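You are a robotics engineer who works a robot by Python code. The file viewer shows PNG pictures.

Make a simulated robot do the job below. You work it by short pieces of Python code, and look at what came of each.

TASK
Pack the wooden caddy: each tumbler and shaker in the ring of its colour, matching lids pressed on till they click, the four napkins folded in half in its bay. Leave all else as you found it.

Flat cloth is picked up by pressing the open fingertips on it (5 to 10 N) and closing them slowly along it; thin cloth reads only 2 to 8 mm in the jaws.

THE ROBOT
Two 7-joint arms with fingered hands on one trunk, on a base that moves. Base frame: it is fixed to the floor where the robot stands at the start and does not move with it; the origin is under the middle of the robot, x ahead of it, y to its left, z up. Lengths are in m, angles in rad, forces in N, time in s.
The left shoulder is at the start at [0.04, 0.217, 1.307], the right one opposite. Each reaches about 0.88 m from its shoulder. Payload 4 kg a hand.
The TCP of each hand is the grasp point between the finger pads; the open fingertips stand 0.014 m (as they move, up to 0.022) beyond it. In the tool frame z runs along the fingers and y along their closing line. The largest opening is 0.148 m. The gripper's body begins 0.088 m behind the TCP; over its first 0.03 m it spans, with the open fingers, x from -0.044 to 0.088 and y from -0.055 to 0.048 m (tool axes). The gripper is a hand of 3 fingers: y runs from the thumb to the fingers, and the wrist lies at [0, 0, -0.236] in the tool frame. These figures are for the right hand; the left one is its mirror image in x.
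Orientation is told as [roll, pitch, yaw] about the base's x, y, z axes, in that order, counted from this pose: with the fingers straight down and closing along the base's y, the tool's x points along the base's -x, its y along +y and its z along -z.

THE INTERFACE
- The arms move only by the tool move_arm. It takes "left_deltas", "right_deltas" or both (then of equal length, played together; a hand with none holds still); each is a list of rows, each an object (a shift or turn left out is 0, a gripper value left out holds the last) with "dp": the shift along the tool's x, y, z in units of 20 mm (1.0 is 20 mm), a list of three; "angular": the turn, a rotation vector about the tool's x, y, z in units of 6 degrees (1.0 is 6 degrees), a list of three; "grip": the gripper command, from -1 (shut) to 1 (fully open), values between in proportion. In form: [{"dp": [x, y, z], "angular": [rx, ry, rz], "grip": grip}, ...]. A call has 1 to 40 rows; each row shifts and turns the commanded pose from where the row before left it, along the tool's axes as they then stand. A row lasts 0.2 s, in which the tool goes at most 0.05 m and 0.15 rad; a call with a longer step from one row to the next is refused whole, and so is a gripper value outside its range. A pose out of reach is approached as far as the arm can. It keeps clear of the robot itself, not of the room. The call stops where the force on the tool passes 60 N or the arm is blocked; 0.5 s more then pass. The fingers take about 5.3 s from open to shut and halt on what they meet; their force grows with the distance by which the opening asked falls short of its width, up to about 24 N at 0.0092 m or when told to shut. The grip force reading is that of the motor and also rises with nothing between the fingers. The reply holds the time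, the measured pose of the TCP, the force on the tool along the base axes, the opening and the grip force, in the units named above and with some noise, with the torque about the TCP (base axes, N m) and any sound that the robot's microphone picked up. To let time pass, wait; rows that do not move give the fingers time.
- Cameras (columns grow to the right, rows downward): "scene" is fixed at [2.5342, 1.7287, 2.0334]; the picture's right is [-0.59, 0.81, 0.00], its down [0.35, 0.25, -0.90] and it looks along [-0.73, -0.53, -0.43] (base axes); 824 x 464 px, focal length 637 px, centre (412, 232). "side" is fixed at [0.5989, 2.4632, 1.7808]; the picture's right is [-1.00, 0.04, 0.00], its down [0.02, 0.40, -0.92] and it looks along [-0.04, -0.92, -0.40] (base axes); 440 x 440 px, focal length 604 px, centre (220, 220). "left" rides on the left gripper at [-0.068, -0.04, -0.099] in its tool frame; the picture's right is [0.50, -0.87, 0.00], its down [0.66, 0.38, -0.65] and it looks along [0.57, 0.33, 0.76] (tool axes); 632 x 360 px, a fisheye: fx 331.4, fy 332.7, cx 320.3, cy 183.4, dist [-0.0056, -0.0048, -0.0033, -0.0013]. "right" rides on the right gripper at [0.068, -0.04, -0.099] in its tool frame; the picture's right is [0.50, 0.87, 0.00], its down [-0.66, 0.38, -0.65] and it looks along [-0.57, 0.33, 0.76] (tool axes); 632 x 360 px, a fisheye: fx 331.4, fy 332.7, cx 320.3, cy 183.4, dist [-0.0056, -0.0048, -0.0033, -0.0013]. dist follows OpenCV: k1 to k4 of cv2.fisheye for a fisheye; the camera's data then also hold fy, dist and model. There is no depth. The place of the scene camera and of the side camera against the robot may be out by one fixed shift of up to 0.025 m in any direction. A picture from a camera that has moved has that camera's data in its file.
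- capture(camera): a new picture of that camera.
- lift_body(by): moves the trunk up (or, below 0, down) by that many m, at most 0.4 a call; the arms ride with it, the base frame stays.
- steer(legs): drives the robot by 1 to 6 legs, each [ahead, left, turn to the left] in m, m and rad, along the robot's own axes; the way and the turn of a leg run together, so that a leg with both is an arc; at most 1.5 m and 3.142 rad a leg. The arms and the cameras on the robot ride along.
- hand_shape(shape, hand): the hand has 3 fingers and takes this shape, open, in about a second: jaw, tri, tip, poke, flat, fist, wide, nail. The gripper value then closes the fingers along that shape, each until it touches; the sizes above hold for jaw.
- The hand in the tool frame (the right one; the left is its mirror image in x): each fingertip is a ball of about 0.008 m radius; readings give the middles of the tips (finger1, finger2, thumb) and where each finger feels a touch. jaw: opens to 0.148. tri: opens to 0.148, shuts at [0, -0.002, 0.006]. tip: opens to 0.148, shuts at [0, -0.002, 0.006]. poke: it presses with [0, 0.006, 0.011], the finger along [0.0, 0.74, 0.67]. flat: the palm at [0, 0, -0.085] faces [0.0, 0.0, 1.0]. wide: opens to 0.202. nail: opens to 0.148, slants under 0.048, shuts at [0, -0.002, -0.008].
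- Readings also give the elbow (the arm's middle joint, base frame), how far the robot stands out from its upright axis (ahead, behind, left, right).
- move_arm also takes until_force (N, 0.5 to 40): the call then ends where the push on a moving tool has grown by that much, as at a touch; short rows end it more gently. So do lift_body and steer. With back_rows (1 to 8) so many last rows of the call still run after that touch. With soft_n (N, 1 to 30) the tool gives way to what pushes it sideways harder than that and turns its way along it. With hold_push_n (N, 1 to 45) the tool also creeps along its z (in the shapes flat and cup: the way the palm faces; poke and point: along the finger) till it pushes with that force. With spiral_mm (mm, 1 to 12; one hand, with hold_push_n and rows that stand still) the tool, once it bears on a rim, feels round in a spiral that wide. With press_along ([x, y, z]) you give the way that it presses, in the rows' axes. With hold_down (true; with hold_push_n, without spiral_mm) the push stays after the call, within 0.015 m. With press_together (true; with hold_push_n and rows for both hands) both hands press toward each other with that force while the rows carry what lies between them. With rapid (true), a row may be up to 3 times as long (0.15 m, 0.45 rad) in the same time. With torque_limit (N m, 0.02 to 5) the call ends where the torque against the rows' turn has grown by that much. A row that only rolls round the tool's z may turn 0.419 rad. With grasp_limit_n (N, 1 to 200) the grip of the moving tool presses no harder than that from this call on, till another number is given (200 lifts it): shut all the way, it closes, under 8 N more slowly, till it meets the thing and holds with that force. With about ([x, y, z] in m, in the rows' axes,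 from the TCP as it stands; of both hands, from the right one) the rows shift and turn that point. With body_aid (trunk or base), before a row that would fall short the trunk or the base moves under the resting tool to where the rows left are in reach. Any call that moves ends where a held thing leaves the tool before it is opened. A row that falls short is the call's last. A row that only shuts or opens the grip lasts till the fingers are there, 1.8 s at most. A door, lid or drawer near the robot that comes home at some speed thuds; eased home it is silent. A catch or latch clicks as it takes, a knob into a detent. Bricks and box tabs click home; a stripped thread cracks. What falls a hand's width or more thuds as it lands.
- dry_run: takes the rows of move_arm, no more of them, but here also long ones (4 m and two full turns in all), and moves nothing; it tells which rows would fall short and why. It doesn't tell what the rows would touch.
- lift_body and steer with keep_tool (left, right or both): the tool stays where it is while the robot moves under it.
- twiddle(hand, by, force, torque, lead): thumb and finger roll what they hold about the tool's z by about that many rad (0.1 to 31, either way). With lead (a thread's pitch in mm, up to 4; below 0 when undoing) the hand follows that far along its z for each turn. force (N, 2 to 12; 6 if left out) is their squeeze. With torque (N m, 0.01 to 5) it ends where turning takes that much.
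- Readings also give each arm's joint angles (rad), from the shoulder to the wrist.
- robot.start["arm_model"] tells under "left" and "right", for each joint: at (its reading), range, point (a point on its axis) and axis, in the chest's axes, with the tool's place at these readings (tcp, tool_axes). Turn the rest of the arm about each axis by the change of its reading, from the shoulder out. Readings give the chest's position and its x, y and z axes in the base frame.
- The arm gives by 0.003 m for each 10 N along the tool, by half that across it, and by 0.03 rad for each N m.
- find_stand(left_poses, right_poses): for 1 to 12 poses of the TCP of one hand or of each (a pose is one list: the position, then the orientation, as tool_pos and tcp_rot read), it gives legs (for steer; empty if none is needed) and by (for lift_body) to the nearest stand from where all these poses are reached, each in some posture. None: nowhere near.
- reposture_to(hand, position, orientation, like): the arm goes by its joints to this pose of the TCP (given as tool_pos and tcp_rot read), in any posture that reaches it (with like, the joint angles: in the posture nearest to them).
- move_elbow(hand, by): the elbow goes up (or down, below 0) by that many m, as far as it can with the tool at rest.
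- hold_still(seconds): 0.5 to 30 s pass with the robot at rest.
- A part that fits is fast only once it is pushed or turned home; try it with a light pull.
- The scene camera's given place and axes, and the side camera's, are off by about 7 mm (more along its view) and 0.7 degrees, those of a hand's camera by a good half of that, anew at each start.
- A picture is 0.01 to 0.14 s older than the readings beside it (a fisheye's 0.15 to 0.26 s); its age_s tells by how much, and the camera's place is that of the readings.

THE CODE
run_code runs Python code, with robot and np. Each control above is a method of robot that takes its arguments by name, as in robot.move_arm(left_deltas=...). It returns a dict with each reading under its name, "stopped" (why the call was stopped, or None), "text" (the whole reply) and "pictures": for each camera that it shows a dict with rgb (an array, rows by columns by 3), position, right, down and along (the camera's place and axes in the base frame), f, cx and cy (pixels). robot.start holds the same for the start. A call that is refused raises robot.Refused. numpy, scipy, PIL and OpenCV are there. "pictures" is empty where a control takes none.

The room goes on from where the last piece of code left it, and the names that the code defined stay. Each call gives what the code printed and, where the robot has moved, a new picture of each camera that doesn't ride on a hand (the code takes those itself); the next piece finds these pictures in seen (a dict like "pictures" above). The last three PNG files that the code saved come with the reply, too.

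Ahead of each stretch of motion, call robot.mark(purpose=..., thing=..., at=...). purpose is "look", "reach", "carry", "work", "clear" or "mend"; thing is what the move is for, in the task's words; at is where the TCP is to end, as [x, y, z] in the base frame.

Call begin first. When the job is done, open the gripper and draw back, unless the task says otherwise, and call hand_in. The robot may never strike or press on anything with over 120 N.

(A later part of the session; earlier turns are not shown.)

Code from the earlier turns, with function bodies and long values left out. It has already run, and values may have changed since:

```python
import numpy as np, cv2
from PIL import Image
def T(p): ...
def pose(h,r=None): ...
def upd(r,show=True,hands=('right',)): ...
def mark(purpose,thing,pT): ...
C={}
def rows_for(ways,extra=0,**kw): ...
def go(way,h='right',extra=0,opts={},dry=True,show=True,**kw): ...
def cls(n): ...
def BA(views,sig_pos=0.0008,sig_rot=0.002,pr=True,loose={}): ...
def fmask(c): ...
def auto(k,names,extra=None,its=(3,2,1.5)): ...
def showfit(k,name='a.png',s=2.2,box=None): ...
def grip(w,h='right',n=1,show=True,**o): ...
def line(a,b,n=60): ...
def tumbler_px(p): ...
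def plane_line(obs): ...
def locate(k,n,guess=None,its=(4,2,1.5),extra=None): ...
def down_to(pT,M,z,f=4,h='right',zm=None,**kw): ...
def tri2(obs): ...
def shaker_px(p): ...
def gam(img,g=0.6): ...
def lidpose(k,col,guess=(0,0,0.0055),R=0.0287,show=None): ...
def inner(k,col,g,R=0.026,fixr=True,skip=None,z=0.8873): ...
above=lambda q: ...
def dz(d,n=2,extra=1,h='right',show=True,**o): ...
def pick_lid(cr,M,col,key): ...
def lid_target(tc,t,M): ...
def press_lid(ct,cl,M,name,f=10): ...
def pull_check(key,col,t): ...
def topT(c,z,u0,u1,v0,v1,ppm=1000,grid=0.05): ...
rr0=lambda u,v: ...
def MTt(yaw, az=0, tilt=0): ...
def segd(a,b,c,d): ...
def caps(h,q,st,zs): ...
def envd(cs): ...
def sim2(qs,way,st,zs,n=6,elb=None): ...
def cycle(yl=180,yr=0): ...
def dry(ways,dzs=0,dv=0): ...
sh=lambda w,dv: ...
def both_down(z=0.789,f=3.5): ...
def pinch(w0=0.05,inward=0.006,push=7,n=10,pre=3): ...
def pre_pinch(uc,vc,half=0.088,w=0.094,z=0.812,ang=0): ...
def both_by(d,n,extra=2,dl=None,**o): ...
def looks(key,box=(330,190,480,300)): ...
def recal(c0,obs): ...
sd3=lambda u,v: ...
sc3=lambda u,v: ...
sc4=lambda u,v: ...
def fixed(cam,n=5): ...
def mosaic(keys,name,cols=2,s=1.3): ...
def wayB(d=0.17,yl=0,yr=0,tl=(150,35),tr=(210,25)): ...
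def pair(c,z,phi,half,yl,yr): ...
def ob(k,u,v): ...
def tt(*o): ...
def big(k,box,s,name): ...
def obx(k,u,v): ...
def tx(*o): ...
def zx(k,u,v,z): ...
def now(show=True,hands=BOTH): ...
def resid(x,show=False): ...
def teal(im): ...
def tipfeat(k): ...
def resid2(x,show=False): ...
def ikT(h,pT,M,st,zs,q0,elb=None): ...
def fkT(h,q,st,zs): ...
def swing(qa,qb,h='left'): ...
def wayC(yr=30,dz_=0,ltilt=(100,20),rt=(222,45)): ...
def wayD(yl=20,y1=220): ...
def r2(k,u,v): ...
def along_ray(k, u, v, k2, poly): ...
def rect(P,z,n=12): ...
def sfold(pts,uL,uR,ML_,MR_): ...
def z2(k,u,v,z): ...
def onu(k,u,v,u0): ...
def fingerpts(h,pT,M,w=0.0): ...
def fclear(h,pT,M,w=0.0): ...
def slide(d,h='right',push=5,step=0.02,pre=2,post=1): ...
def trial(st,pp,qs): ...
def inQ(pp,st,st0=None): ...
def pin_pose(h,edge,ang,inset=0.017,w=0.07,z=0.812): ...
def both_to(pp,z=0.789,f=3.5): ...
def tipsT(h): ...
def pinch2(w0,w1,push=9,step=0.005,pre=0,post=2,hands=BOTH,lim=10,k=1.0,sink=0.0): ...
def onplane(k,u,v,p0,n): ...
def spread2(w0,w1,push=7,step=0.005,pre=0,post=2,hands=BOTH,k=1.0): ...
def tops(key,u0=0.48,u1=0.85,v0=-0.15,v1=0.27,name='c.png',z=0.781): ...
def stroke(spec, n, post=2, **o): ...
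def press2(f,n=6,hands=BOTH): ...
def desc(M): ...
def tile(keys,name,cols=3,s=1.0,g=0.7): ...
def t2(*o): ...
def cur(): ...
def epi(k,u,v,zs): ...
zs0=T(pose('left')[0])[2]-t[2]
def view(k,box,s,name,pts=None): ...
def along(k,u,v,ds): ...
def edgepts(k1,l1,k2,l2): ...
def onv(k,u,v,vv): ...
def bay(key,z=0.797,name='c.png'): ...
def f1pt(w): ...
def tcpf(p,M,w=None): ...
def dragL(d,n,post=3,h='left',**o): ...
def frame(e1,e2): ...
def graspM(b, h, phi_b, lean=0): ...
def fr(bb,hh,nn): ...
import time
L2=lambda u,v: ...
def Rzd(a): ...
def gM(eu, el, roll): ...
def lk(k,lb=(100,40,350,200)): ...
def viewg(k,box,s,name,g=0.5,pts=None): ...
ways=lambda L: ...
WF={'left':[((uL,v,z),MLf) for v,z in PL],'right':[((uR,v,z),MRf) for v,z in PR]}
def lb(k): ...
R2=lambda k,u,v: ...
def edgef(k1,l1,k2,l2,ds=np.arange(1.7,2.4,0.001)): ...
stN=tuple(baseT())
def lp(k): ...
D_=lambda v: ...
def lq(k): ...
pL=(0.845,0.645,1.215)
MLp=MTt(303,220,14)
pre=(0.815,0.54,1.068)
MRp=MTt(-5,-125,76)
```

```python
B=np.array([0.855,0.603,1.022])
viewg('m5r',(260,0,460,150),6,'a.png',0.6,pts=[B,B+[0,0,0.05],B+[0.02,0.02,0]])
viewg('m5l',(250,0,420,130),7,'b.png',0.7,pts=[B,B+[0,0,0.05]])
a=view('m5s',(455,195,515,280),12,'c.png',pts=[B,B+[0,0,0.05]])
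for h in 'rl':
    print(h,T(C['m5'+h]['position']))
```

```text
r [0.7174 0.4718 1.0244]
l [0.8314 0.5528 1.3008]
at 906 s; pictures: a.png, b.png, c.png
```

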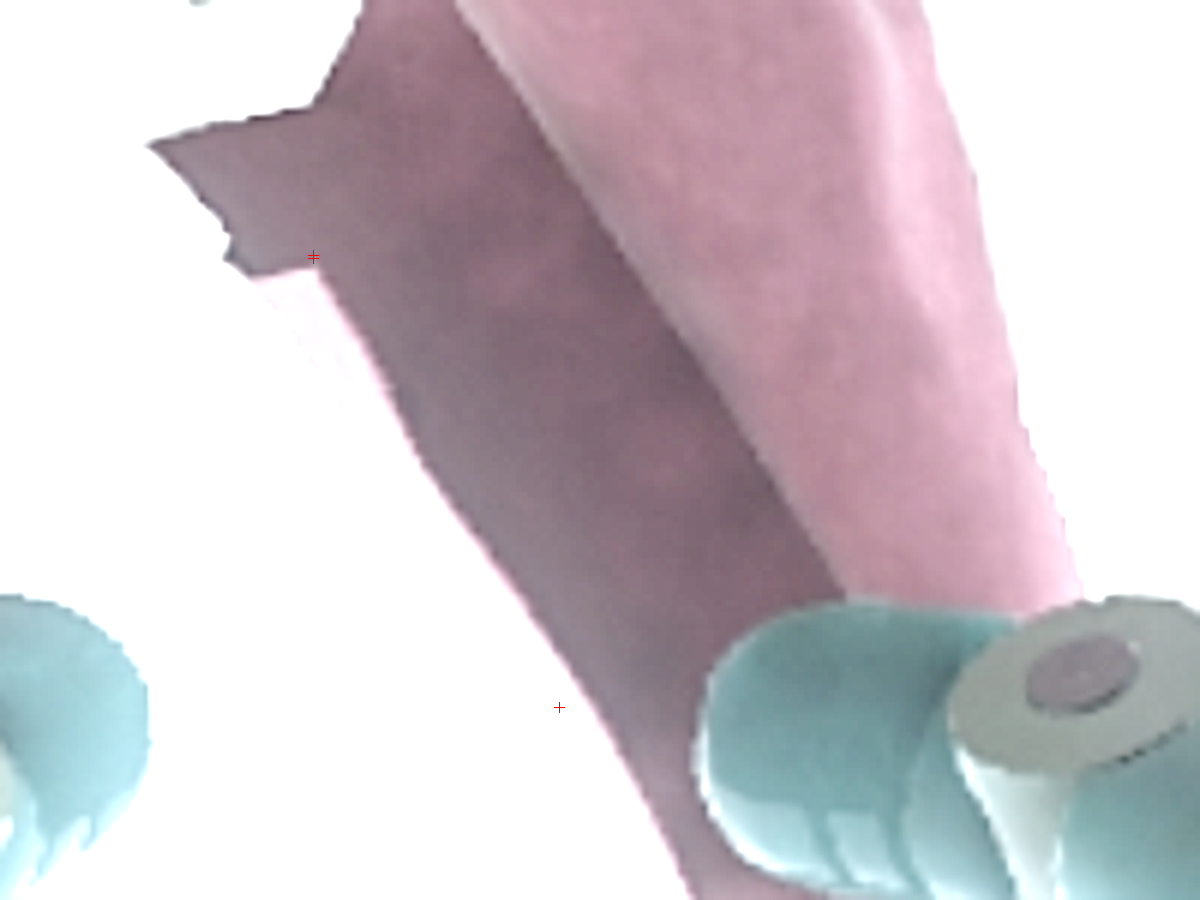

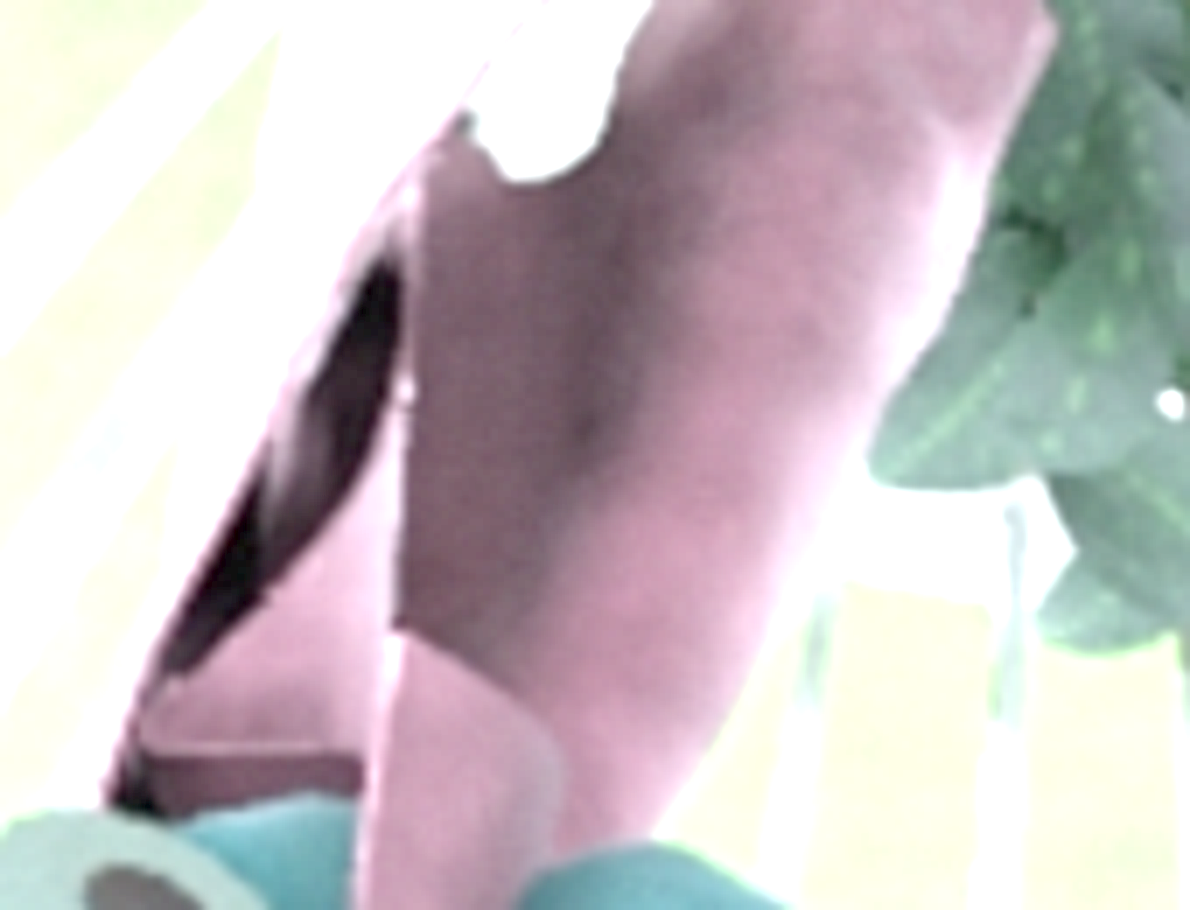

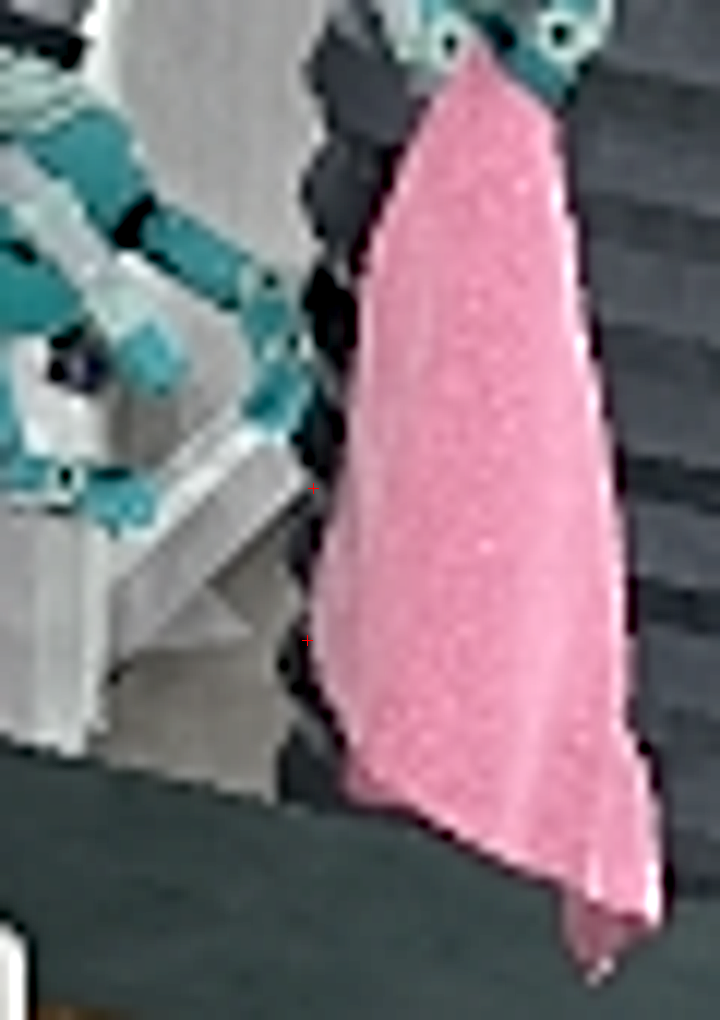

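```python
MR=MTt(-5,-125,76)
p1=np.array([0.8575,0.586,1.044]); p2=np.array([0.8815,0.6055,1.043])
mark('reach','pink napkin, second corner',p2)
go([(p1,MR),(p2,MR)],'right',vmax=0.05)
lq('m6')
```

```text
rows 11
t 908.2 stopped: None | base [0.2059, 0.6116, 0.125] chest z 1.2585
  right T [0.8811 0.606  1.0428] rpy [ 73.8 -29.  -27.1] F [0.1, -0.7, -1.6] M [0.35, -0.1, 0.16] w 0.0424 gf 0.2 q [0.485, 0.021, -0.241, 1.791, 1.267, -1.316, -0.721] elb [0.52 0.36 0.95]
  extra {"right joints allow a turn about the tool's z of": [1.92, -5.585], 'stops so far': '1, the hardest at 64 N'}
[[0.8615 0.6266 1.0415]
 [0.8999 0.6077 1.0657]
 [0.8932 0.5972 1.0172]]
at 908 s; pictures: scene, side, a.png, b.png, c.png
```

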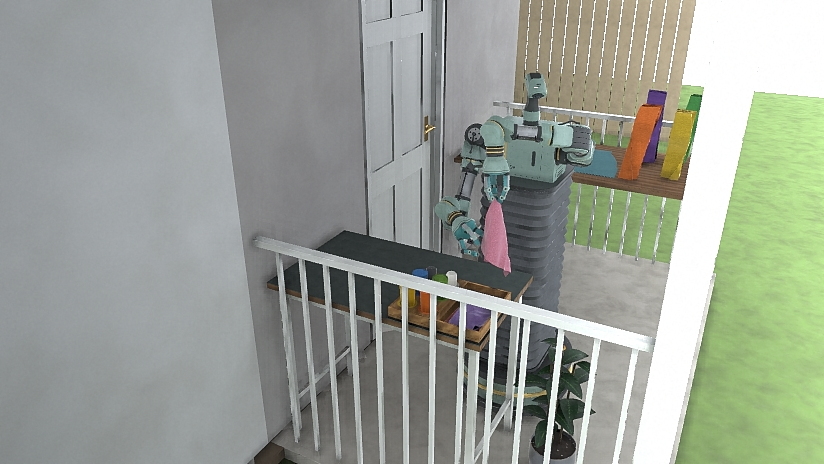

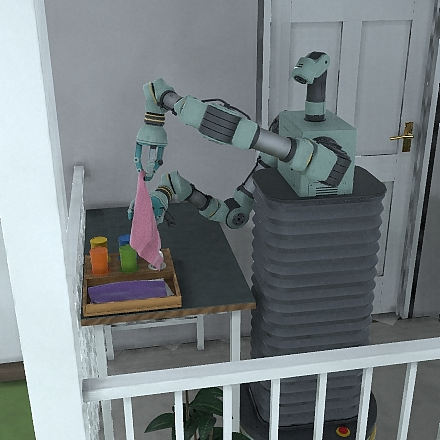

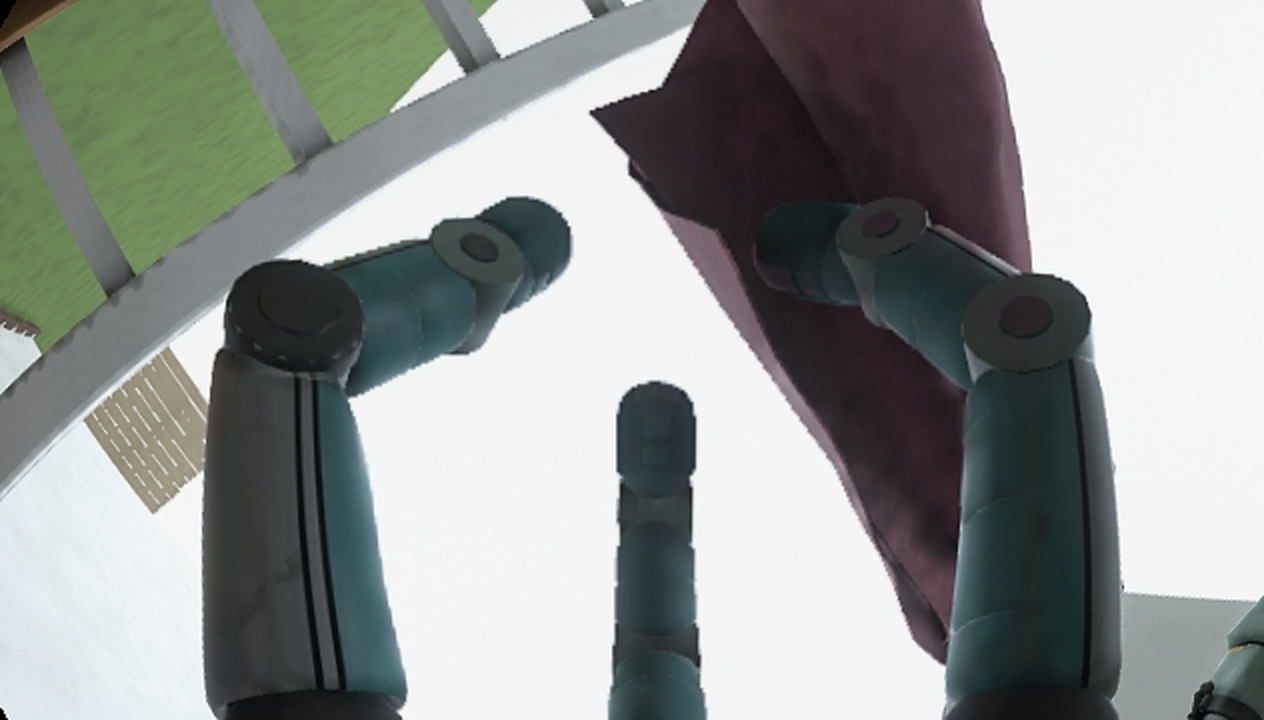

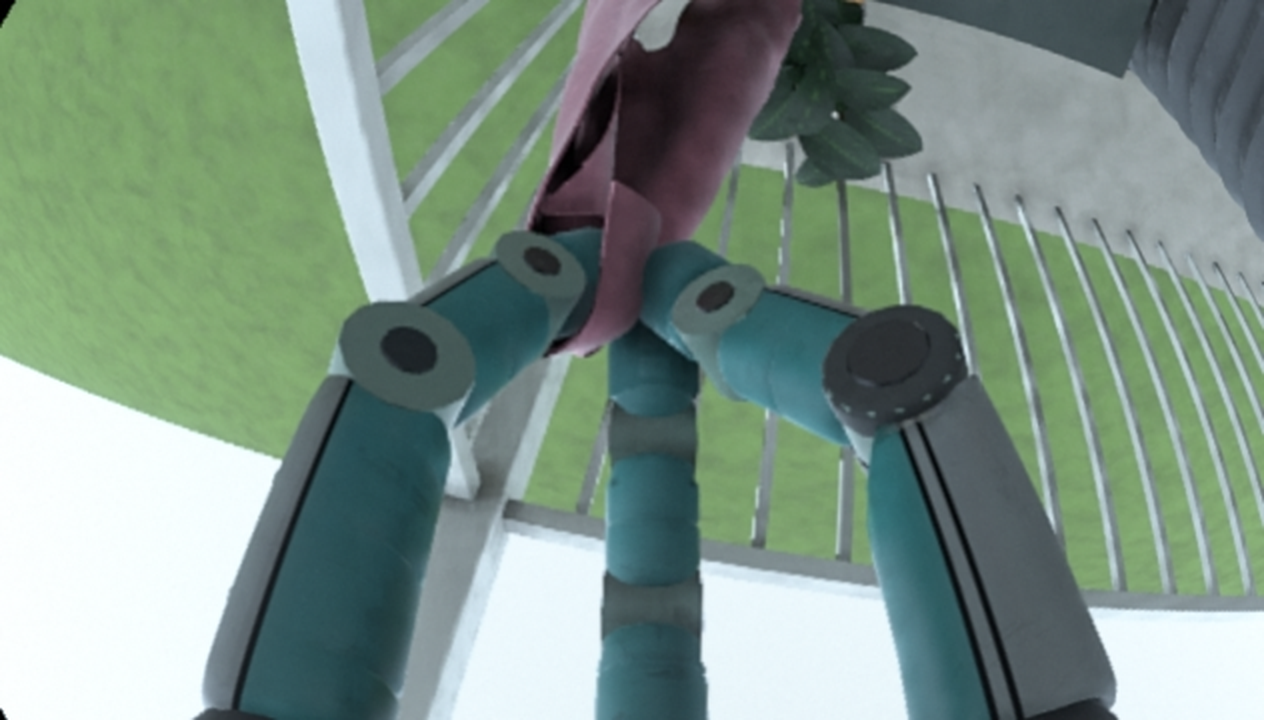

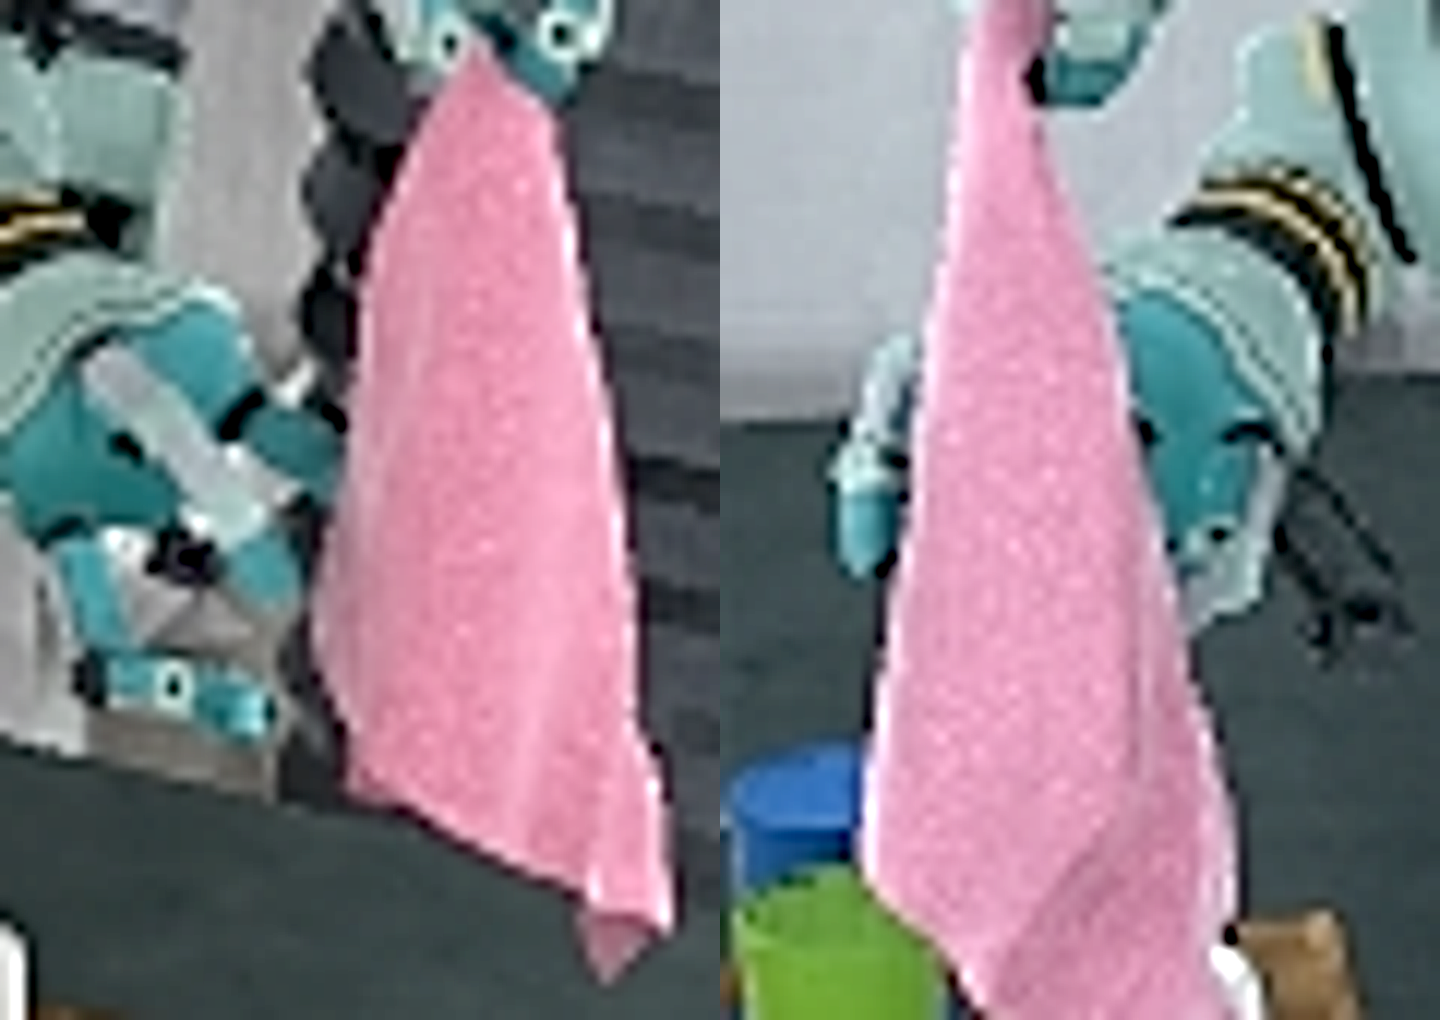

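```python
view('m5r',(0,0,632,360),2,None); view('m6r',(0,0,632,360),2,None)
for a,b in [((625.5,89),(719,230)),((604,93),(664,210)),((595,85),(630,170)),((570,48),(590,112))]:
    print(tx(('m5r',*a),('m6r',*b)))
print(edgepts('m6r',[(740,270),(765,330),(800,400),(835,460)],'m5r',[(625,89),(660,150),(720,240),(750,300),(790,365),(815,420)]))
viewg('m6r',(280,40,460,220),5,'a.png',0.7)
```

```text
([0.852, 0.601, 1.023], 2.4)
([0.874, 0.613, 1.021], 1.9)
([0.905, 0.64, 1.016], 0.1)
([0.905, 0.638, 0.999], 0.2)
[([1.014, 0.773, 1.107], 5.1), ([0.904, 0.655, 1.073], 0.1), ([0.853, 0.602, 1.055], 0.1), ([0.886, 0.639, 1.106], 0.1)]
at 908 s; pictures: a.png
```

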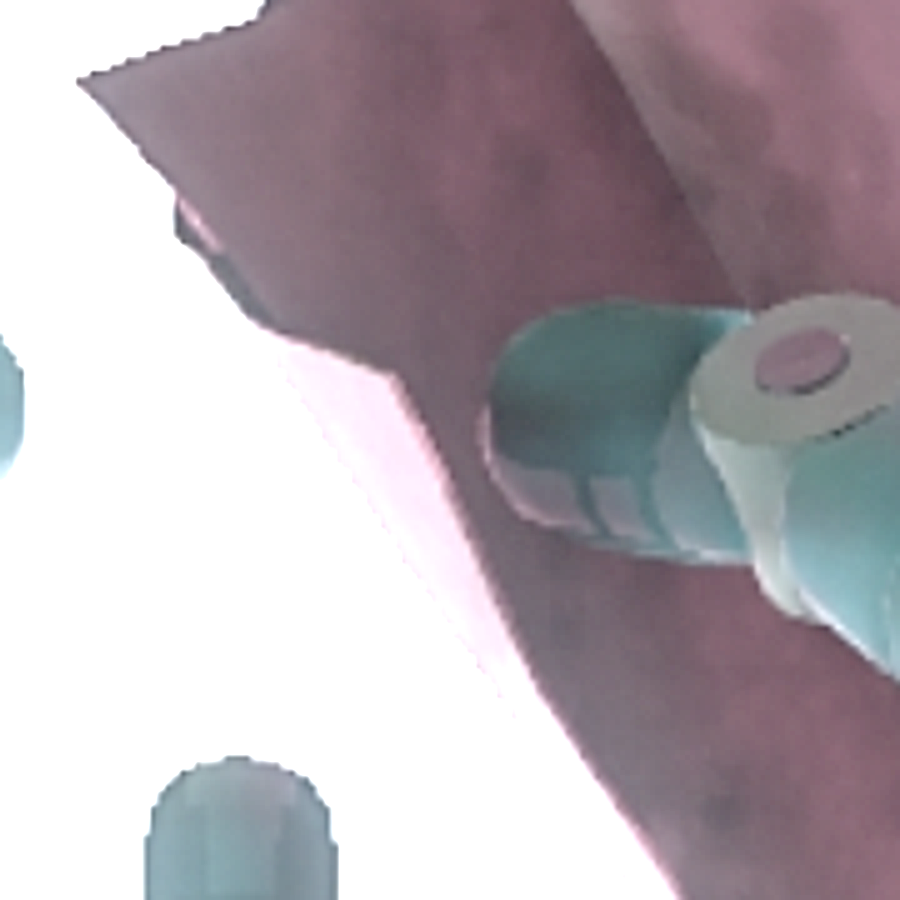

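```python
pa=np.array([0.8815,0.6055,1.043]); pb=np.array([0.8705,0.611,1.0465])
mark('reach','pink napkin, second corner',pb)
way=[(pa+(pb-pa)*f,MR,w) for f,w in [(0.35,0.03),(0.55,0.024),(0.75,0.018),(1.0,0.012)]]
a=rows_for({'right':way},0,vmax=0.02)
rows=a['right_deltas']+[{'grip':-1}]+[{}]*5
print(len(rows),[round(r.get('grip',9),3) for r in rows])
upd(robot.move_arm(right_deltas=rows,grasp_limit_n=10),True,('right',))
lq('m7')
```

```text
10 [-0.595, -0.676, -0.838, -0.838, -1, 9, 9, 9, 9, 9]
t 911.9 stopped: None | base [0.2059, 0.6116, 0.125] chest z 1.2587
  right T [0.8711 0.6104 1.0467] rpy [ 74.3 -29.3 -26.8] F [0.9, -1.4, -1.7] M [0.4, -0.07, 0.34] w 0.0 gf 9.8 q [0.468, 0.007, -0.237, 1.829, 1.264, -1.339, -0.707] elb [0.52 0.36 0.94]
  extra {'left_mean force': [0.6, 0.35, 0.1], 'right_mean force': [0.75, -1.4, -1.69], "right joints allow a turn about the tool's z of": [1.745, -5.411], 'stops so far': '1, the hardest at 64 N'}
[[0.8679 0.6222 1.0459]
 [0.8787 0.6154 1.0504]
 [0.8771 0.6145 1.0407]]
at 912 s; pictures: scene, side, a.png, b.png, c.png
```

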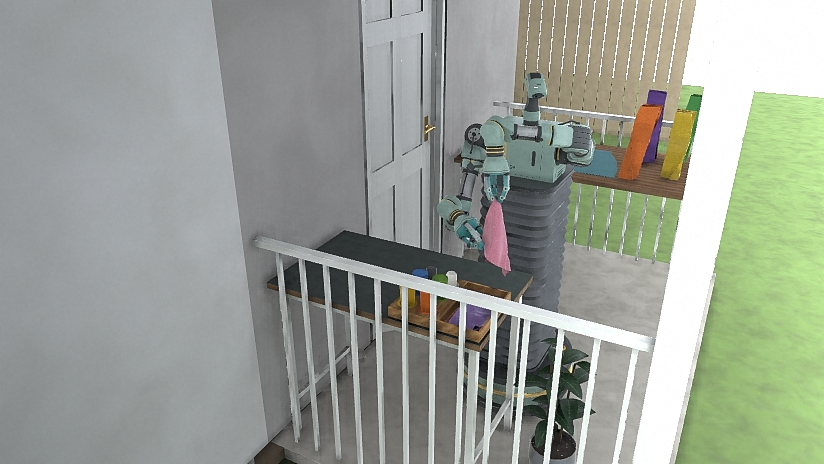

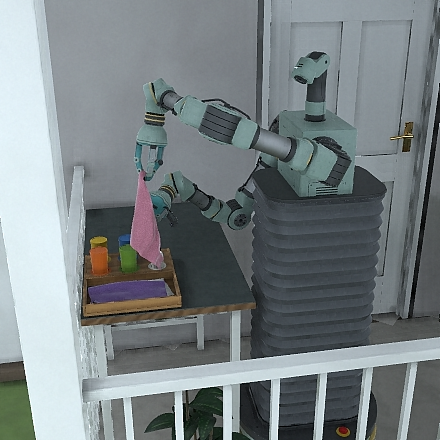

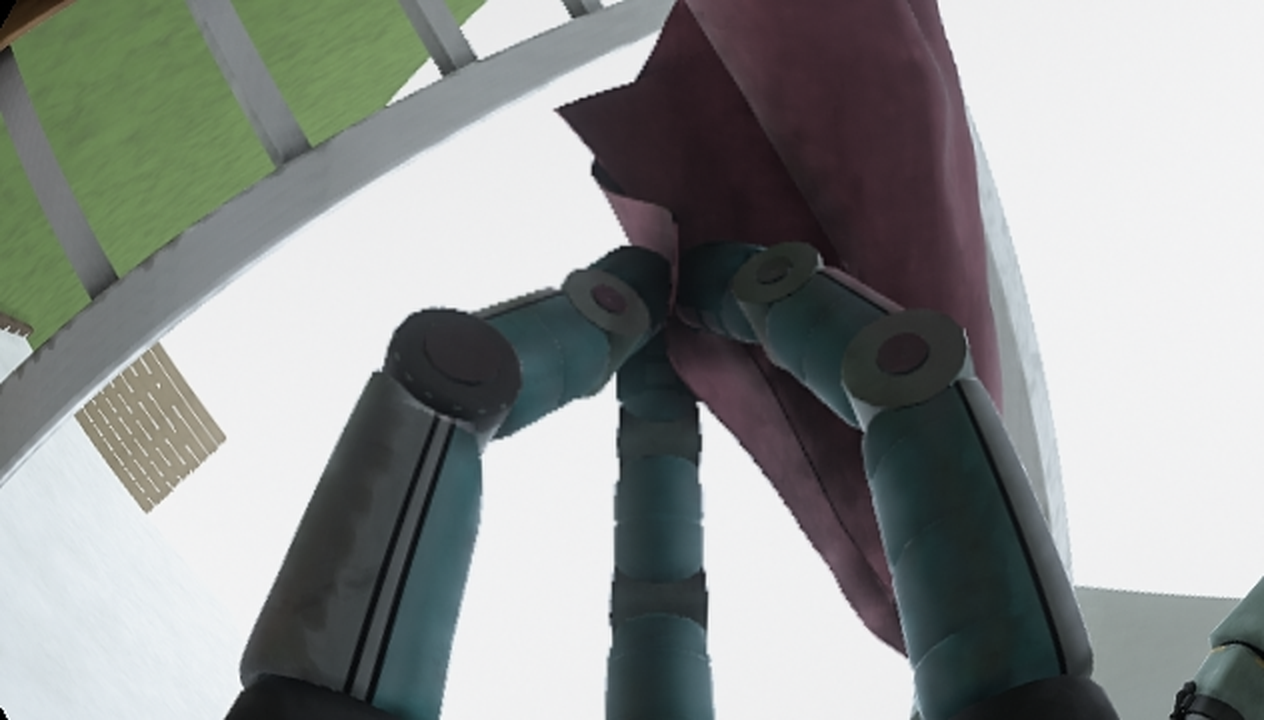

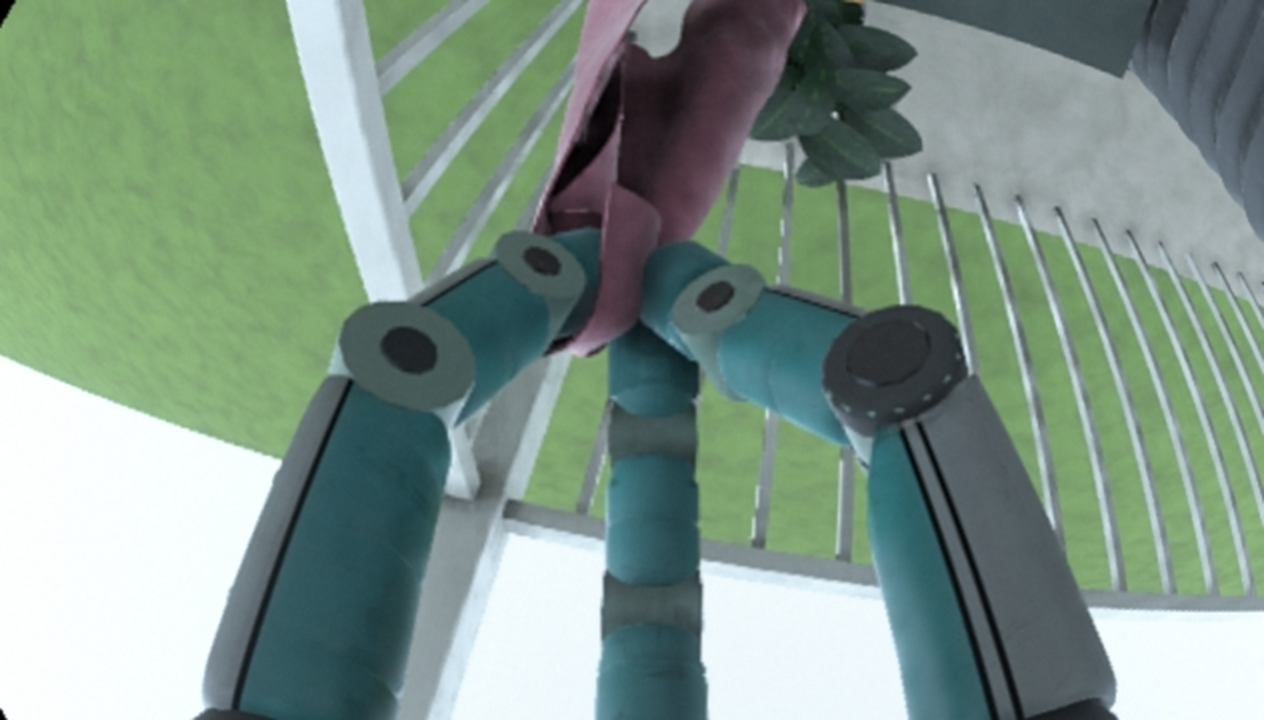

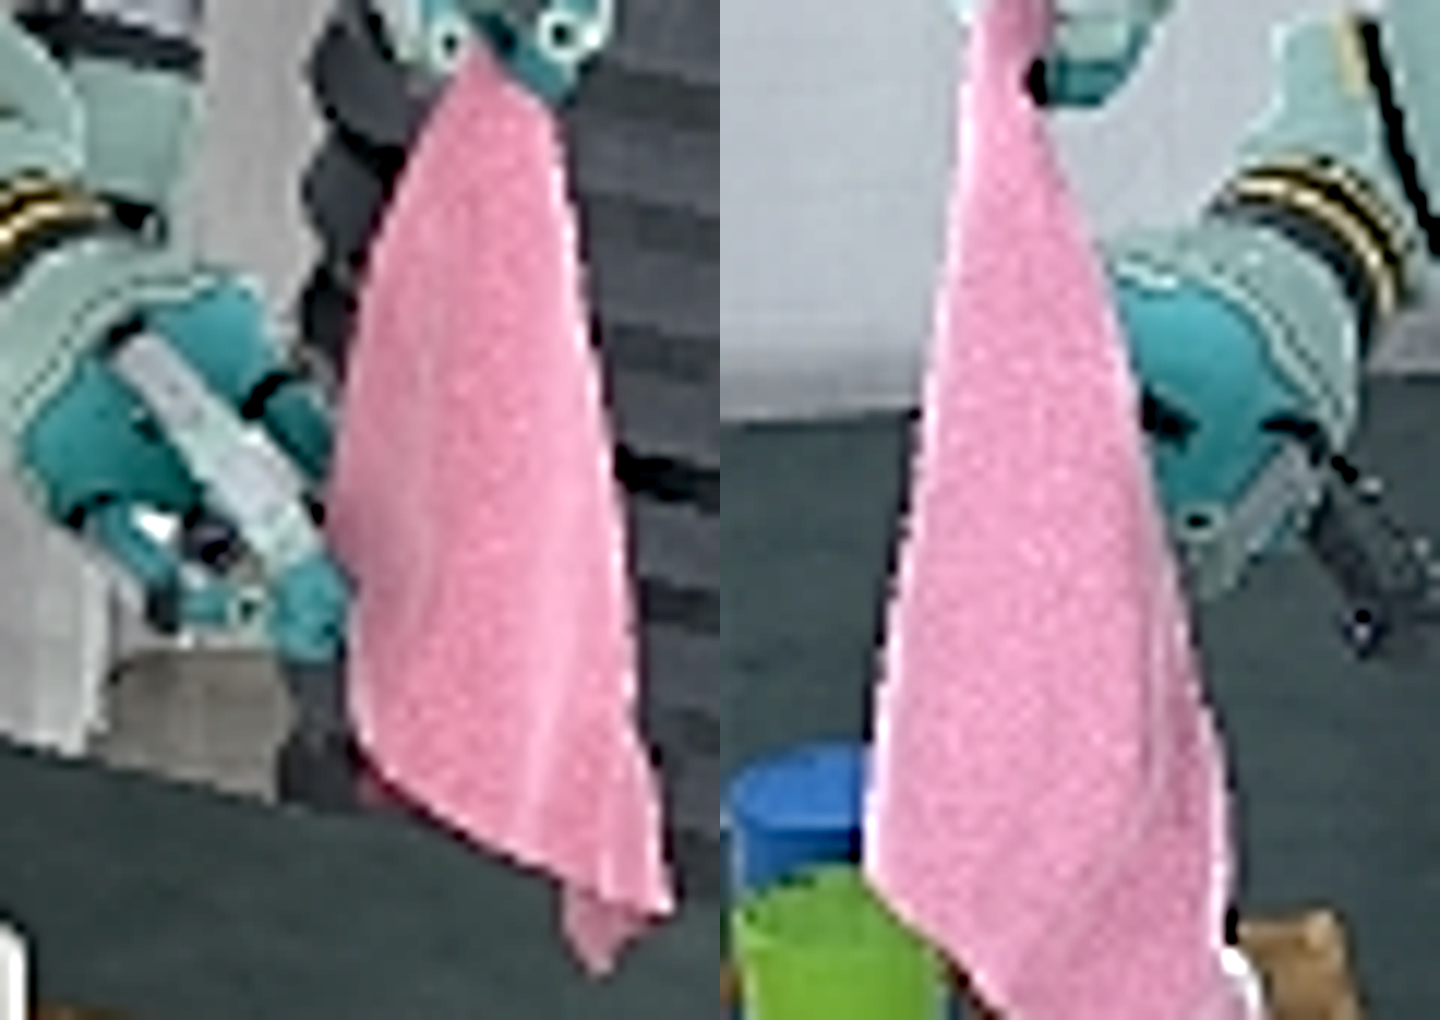

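```python
a=view('m5s',(455,195,525,290),10,None); b=view('m5d',(110,170,180,280),10,None)
a=np.vstack([a,np.zeros((150,a.shape[1],3),np.uint8)])
Image.fromarray(np.hstack([a,b])).save('c.png')
print([k for k in C.keys()][-80:])
```

```text
['t1r', 't1l', 't1s', 't1d', 't2r', 't2l', 't2s', 't2d', 't3r', 't3l', 't3s', 't3d', 'k0r', 'k0l', 'k0s', 'k0d', 'k1d', 'k2r', 'k2l', 'k2s', 'k2d', 'k3r', 'k3l', 'k3s', 'k3d', 'k4s', 'k4d', 'k4r', 'k5r', 'k5l', 'k5s', 'k5d', 'k6r', 'k6l', 'k6s', 'k6d', 'k7r', 'k7l', 'k7s', 'k7d', 'k8r', 'k8l', 'k8s', 'k8d', 'k9r', 'k9l', 'k9s', 'k9d', 'm0r', 'm0l', 'm0s', 'm0d', 'm1r', 'm1l', 'm1s', 'm1d', 'm2r', 'm2l', 'm2s', 'm2d', 'm3r', 'm3l', 'm3s', 'm3d', 'm4r', 'm4l', 'm4s', 'm4d', 'm5r', 'm5l', 'm5s', 'm5d', 'm6r', 'm6l', 'm6s', 'm6d', 'm7r', 'm7l', 'm7s', 'm7d']
at 912 s; pictures: c.png
```

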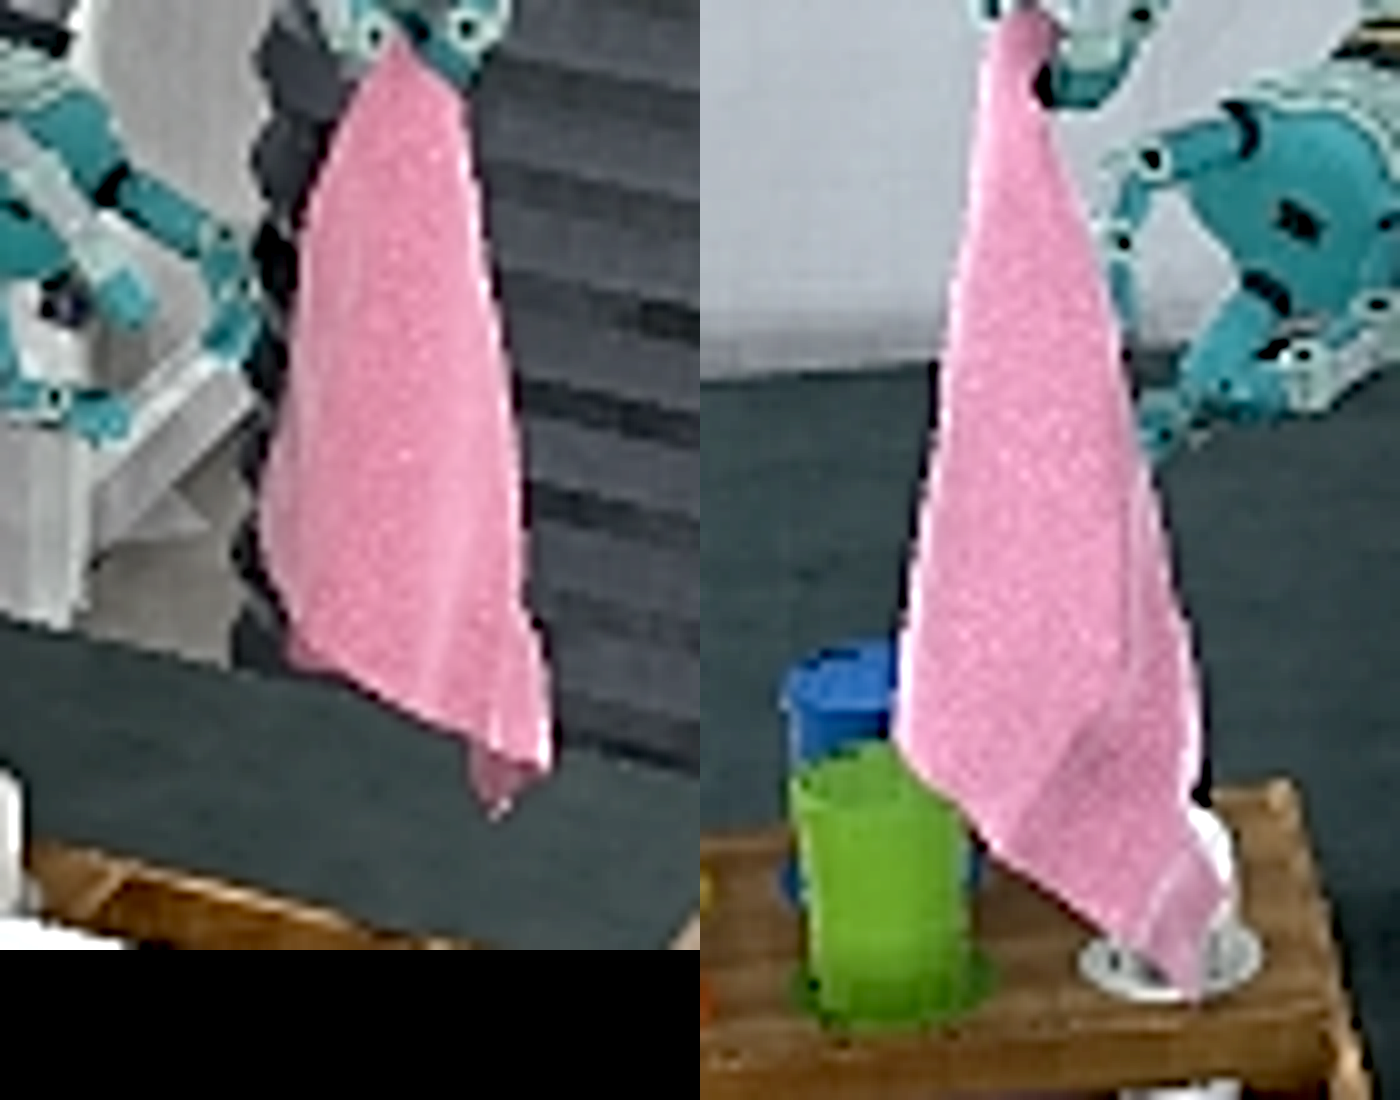

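```python
c,e=tx(('m5s',497,820),('m5d',497,1002)); print(c,e)
Lt=tipsT('left').mean(0); Rt=tipsT('right').mean(0)
print(np.linalg.norm(np.array(c)-Lt),np.linalg.norm(np.array([0.852,0.601,1.023])-Lt),np.linalg.norm(Rt-Lt))
print(desc(pose('left')[1]) if False else pose('left'),pose('right'))
print(WF)
```

```text
[0.829, 0.69, 0.916] 0.0
0.2952907230359789 0.1901497947525702 0.16662562828088615
(array([0.7447, 0.7596, 1.2153]), array([[-0.6635,  0.7301,  0.1632],
       [ 0.7477,  0.6396,  0.1786],
       [ 0.026 ,  0.2405, -0.9703]])) (array([0.7751, 0.7284, 1.0467]), array([[-0.8266, -0.3598,  0.4327],
       [ 0.2785,  0.4066,  0.8701],
       [-0.489 ,  0.8398, -0.2358]]))
{'left': [((1.016, 0.665, 1.064), array([[-0.5   , -0.6634,  0.5567],
       [-0.866 ,  0.383 , -0.3214],
       [-0.    , -0.6428, -0.766 ]])), ((1.016, 0.661, 1.04), array([[-0.5   , -0.6634,  0.5567],
       [-0.866 ,  0.383 , -0.3214],
       [-0.    , -0.6428, -0.766 ]])), ((1.016, 0.619, 1.001), array([[-0.5   , -0.6634,  0.5567],
       [-0.866 ,  0.383 , -0.3214],
       [-0.    , -0.6428, -0.766 ]])), ((1.016, 0.57, 0.94), array([[-0.5   , -0.6634,  0.5567],
       [-0.866 ,  0.383 , -0.3214],
       [-0.    , -0.6428, -0.766 ]])), ((1.016, 0.561, 0.923), array([[-0.5   , -0.6634,  0.5567],
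       [-0.866 ,  0.383 , -0.3214],
       [-0.    , -0.6428, -0.766 ]])), ((1.016, 0.568, 0.905), array([[-0.5   , -0.6634,  0.5567],
       [-0.866 ,  0.383 , -0.3214],
       [-0.    , -0.6428, -0.766 ]])), ((1.016, 0.598, 0.883), array([[-0.5   , -0.6634,  0.5567],
       [-0.866 ,  0.383 , -0.3214],
       [-0.    , -0.6428, -0.766 ]])), ((1.016, 0.621, 0.863), array([[-0.5   , -0.6634,  0.5567],
       [-0.866 ,  0.383 , -0.3214],
       [-0.    , -0.6428, -0.766 ]]))], 'right': [((0.821, 0.669, 1.05), array([[-0.5323,  0.8035,  0.2667],
       [ 0.8464,  0.4987,  0.1867],
       [ 0.017 ,  0.3251, -0.9455]])), ((0.821, 0.665, 1.028), array([[-0.5323,  0.8035,  0.2667],
       [ 0.8464,  0.4987,  0.1867],
       [ 0.017 ,  0.3251, -0.9455]])), ((0.821, 0.622, 0.988), array([[-0.5323,  0.8035,  0.2667],
       [ 0.8464,  0.4987,  0.1867],
       [ 0.017 ,  0.3251, -0.9455]])), ((0.821, 0.572, 0.927), array([[-0.5323,  0.8035,  0.2667],
       [ 0.8464,  0.4987,  0.1867],
       [ 0.017 ,  0.3251, -0.9455]])), ((0.821, 0.563, 0.91), array([[-0.5323,  0.8035,  0.2667],
       [ 0.8464,  0.4987,  0.1867],
       [ 0.017 ,  0.3251, -0.9455]])), ((0.821, 0.57, 0.893), array([[-0.5323,  0.8035,  0.2667],
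       [ 0.8464,  0.4987,  0.1867],
       [ 0.017 ,  0.3251, -0.9455]])), ((0.821, 0.598, 0.872), array([[-0.5323,  0.8035,  0.2667],
       [ 0.8464,  0.4987,  0.1867],
       [ 0.017 ,  0.3251, -0.9455]])), ((0.821, 0.618, 0.853), array([[-0.5323,  0.8035,  0.2667],
       [ 0.8464,  0.4987,  0.1867],
       [ 0.017 ,  0.3251, -0.9455]]))]}
at 912 s; pictures: none, as the robot has not moved
```

```python
L=[('1',{'left':((0.848,0.662,1.207),MTt(270,200,9)),'right':((0.857,0.592,1.06),MTt(-8,-125,66))}),
('2',{'left':((0.862,0.678,1.198),MTt(232,200,10)),'right':((0.841,0.580,1.078),MTt(-12,-126,54))}),
('3',{'left':((0.90,0.69,1.18),MTt(180,200,17)),'right':((0.823,0.582,1.10),MTt(-20,-130,41))}),
('4',{'left':((0.95,0.688,1.155),MTt(120,175,30)),'right':((0.815,0.615,1.118),MTt(-36,-140,29))}),
('5',{'left':((0.988,0.665,1.115),MTt(62,150,40)),'right':((0.822,0.661,1.115),MTt(-58,215,20))})]
q=sim2(cur(),L,stN,zs0)
print()
L2=[(str(i),{'left':((0.993,)+tuple(WF['left'][i][0][1:]),WF['left'][i][1]),'right':WF['right'][i]}) for i in (0,3,7)]
q=sim2(q,L2,stN,zs0)
print('purple as reference')
L3=[(str(i),{'left':WF['left'][i],'right':WF['right'][i]}) for i in (7,3,0)]
q=sim2(q,L3,stN,zs0)
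```

```text
1 arms 0.092 fing-fing
    left  [ 1.88  0.34 -1.47  1.4   2.48 -2.25  1.89] err 0.000 mg 0.39(j5) elb [0.67 0.88 1.37] 0.3 fing-rail
    right [ 0.57  0.08 -0.3   1.92  1.29 -1.61 -0.32] err 0.000 mg 0.48(j2) elb [0.55 0.33 0.96] 0.106 up-table
2 arms 0.082 fing-fing
    left  [ 1.75  0.35 -1.29  1.39  2.45 -2.45  1.33] err 0.000 mg 0.41(j5) elb [0.68 0.88 1.33] 0.284 fing-rail
    right [ 0.73  0.15 -0.41  1.97  1.43 -1.92  0.11] err 0.000 mg 0.54(j4) elb [0.59 0.31 1.  ] 0.13 up-table
3 arms 0.069 fing-fing
    left  [ 1.55  0.28 -1.    1.37  2.33 -2.79  0.56] err 0.000 mg 0.07(j6) elb [0.69 0.86 1.27] 0.248 fing-rail
    right [ 0.97  0.2  -0.62  1.97  1.66 -2.2   0.66] err 0.000 mg 0.55(j4) elb [0.64 0.3  1.07] 0.174 up-table
4 arms 0.054 fing-fing
    left  [ 1.19  0.07 -0.38  1.48  1.65 -2.85 -0.86] err 0.000 mg 0.01(j6) elb [0.68 0.8  1.15] 0.201 fing-rail
    right [ 1.24  0.14 -0.9   1.82  1.86 -2.33  1.23] err 0.000 mg 0.53(j6) elb [0.68 0.32 1.16] 0.209 fing-cup
5 arms 0.021 wr-hand
    left  [ 1.07  0.13 -0.33  1.43  1.28 -2.11 -2.42] err 0.000 mg 0.53(j2) elb [0.67 0.82 1.11] 0.145 fing-rail
    right [ 1.39 -0.   -1.04  1.53  1.93 -2.31  1.6 ] err 0.000 mg 0.40(j2) elb [0.69 0.38 1.21] 0.241 fing-cup

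0 arms 0.02 wr-hand
    left  [ 0.98  0.14 -0.34  1.41  1.18 -1.95 -2.56] err 0.000 mg 0.44(j7) elb [0.65 0.82 1.08] 0.101 fing-rail
    right [ 1.24 -0.03 -1.05  1.53  1.76 -2.27  1.53] err 0.000 mg 0.37(j2) elb [0.68 0.39 1.15] 0.211 fing-cup
3 arms 0.021 wr-hand
    left  [ 0.85 -0.01 -0.49  1.21  0.84 -1.52 -2.7 ] err 0.000 mg 0.30(j7) elb [0.63 0.77 1.04] 0.049 fing-rail
    right [ 0.92  0.2  -0.98  1.68  1.49 -2.11  1.24] err 0.000 mg 0.60(j2) elb [0.62 0.3  1.05] 0.064 fing-cup
7 arms 0.022 wr-hand
    left  [ 0.76  0.08 -0.49  1.13  0.83 -1.29 -2.89] err 0.000 mg 0.11(j7) elb [0.6  0.8  1.01] 0.049 fing-rail
    right [ 0.82  0.08 -1.01  1.49  1.21 -1.89  1.07] err 0.000 mg 0.48(j2) elb [0.6  0.35 1.02] 0.056 fing-cup
purple as reference
7 arms 0.027 wr-hand
    left  [ 0.83  0.06 -0.49  0.97  0.83 -1.2  -2.97] err 0.000 mg 0.03(j7) elb [0.62 0.79 1.03] 0.026 fing-rail
    right [ 0.82  0.08 -1.01  1.49  1.21 -1.89  1.07] err 0.000 mg 0.48(j2) elb [0.6  0.35 1.02] 0.065 fing-cup
3 arms 0.036 wr-hand
    left  [ 0.92 -0.02 -0.49  1.07  0.83 -1.43 -2.78] err 0.000 mg 0.23(j7) elb [0.64 0.76 1.06] 0.026 fing-rail
    right [ 0.92  0.2  -0.96  1.68  1.48 -2.12  1.24] err 0.000 mg 0.60(j2) elb [0.62 0.31 1.05] 0.056 fing-cup
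0 arms 0.023 fore-fing
    left  [ 1.03  0.12 -0.34  1.28  1.13 -1.86 -2.66] err 0.000 mg 0.35(j7) elb [0.66 0.82 1.1 ] 0.027 fing-rail
    right [ 1.23 -0.03 -1.03  1.53  1.76 -2.29  1.53] err 0.000 mg 0.37(j2) elb [0.67 0.39 1.15] 0.091 fing-cup
at 912 s; pictures: none, as the robot has not moved
```

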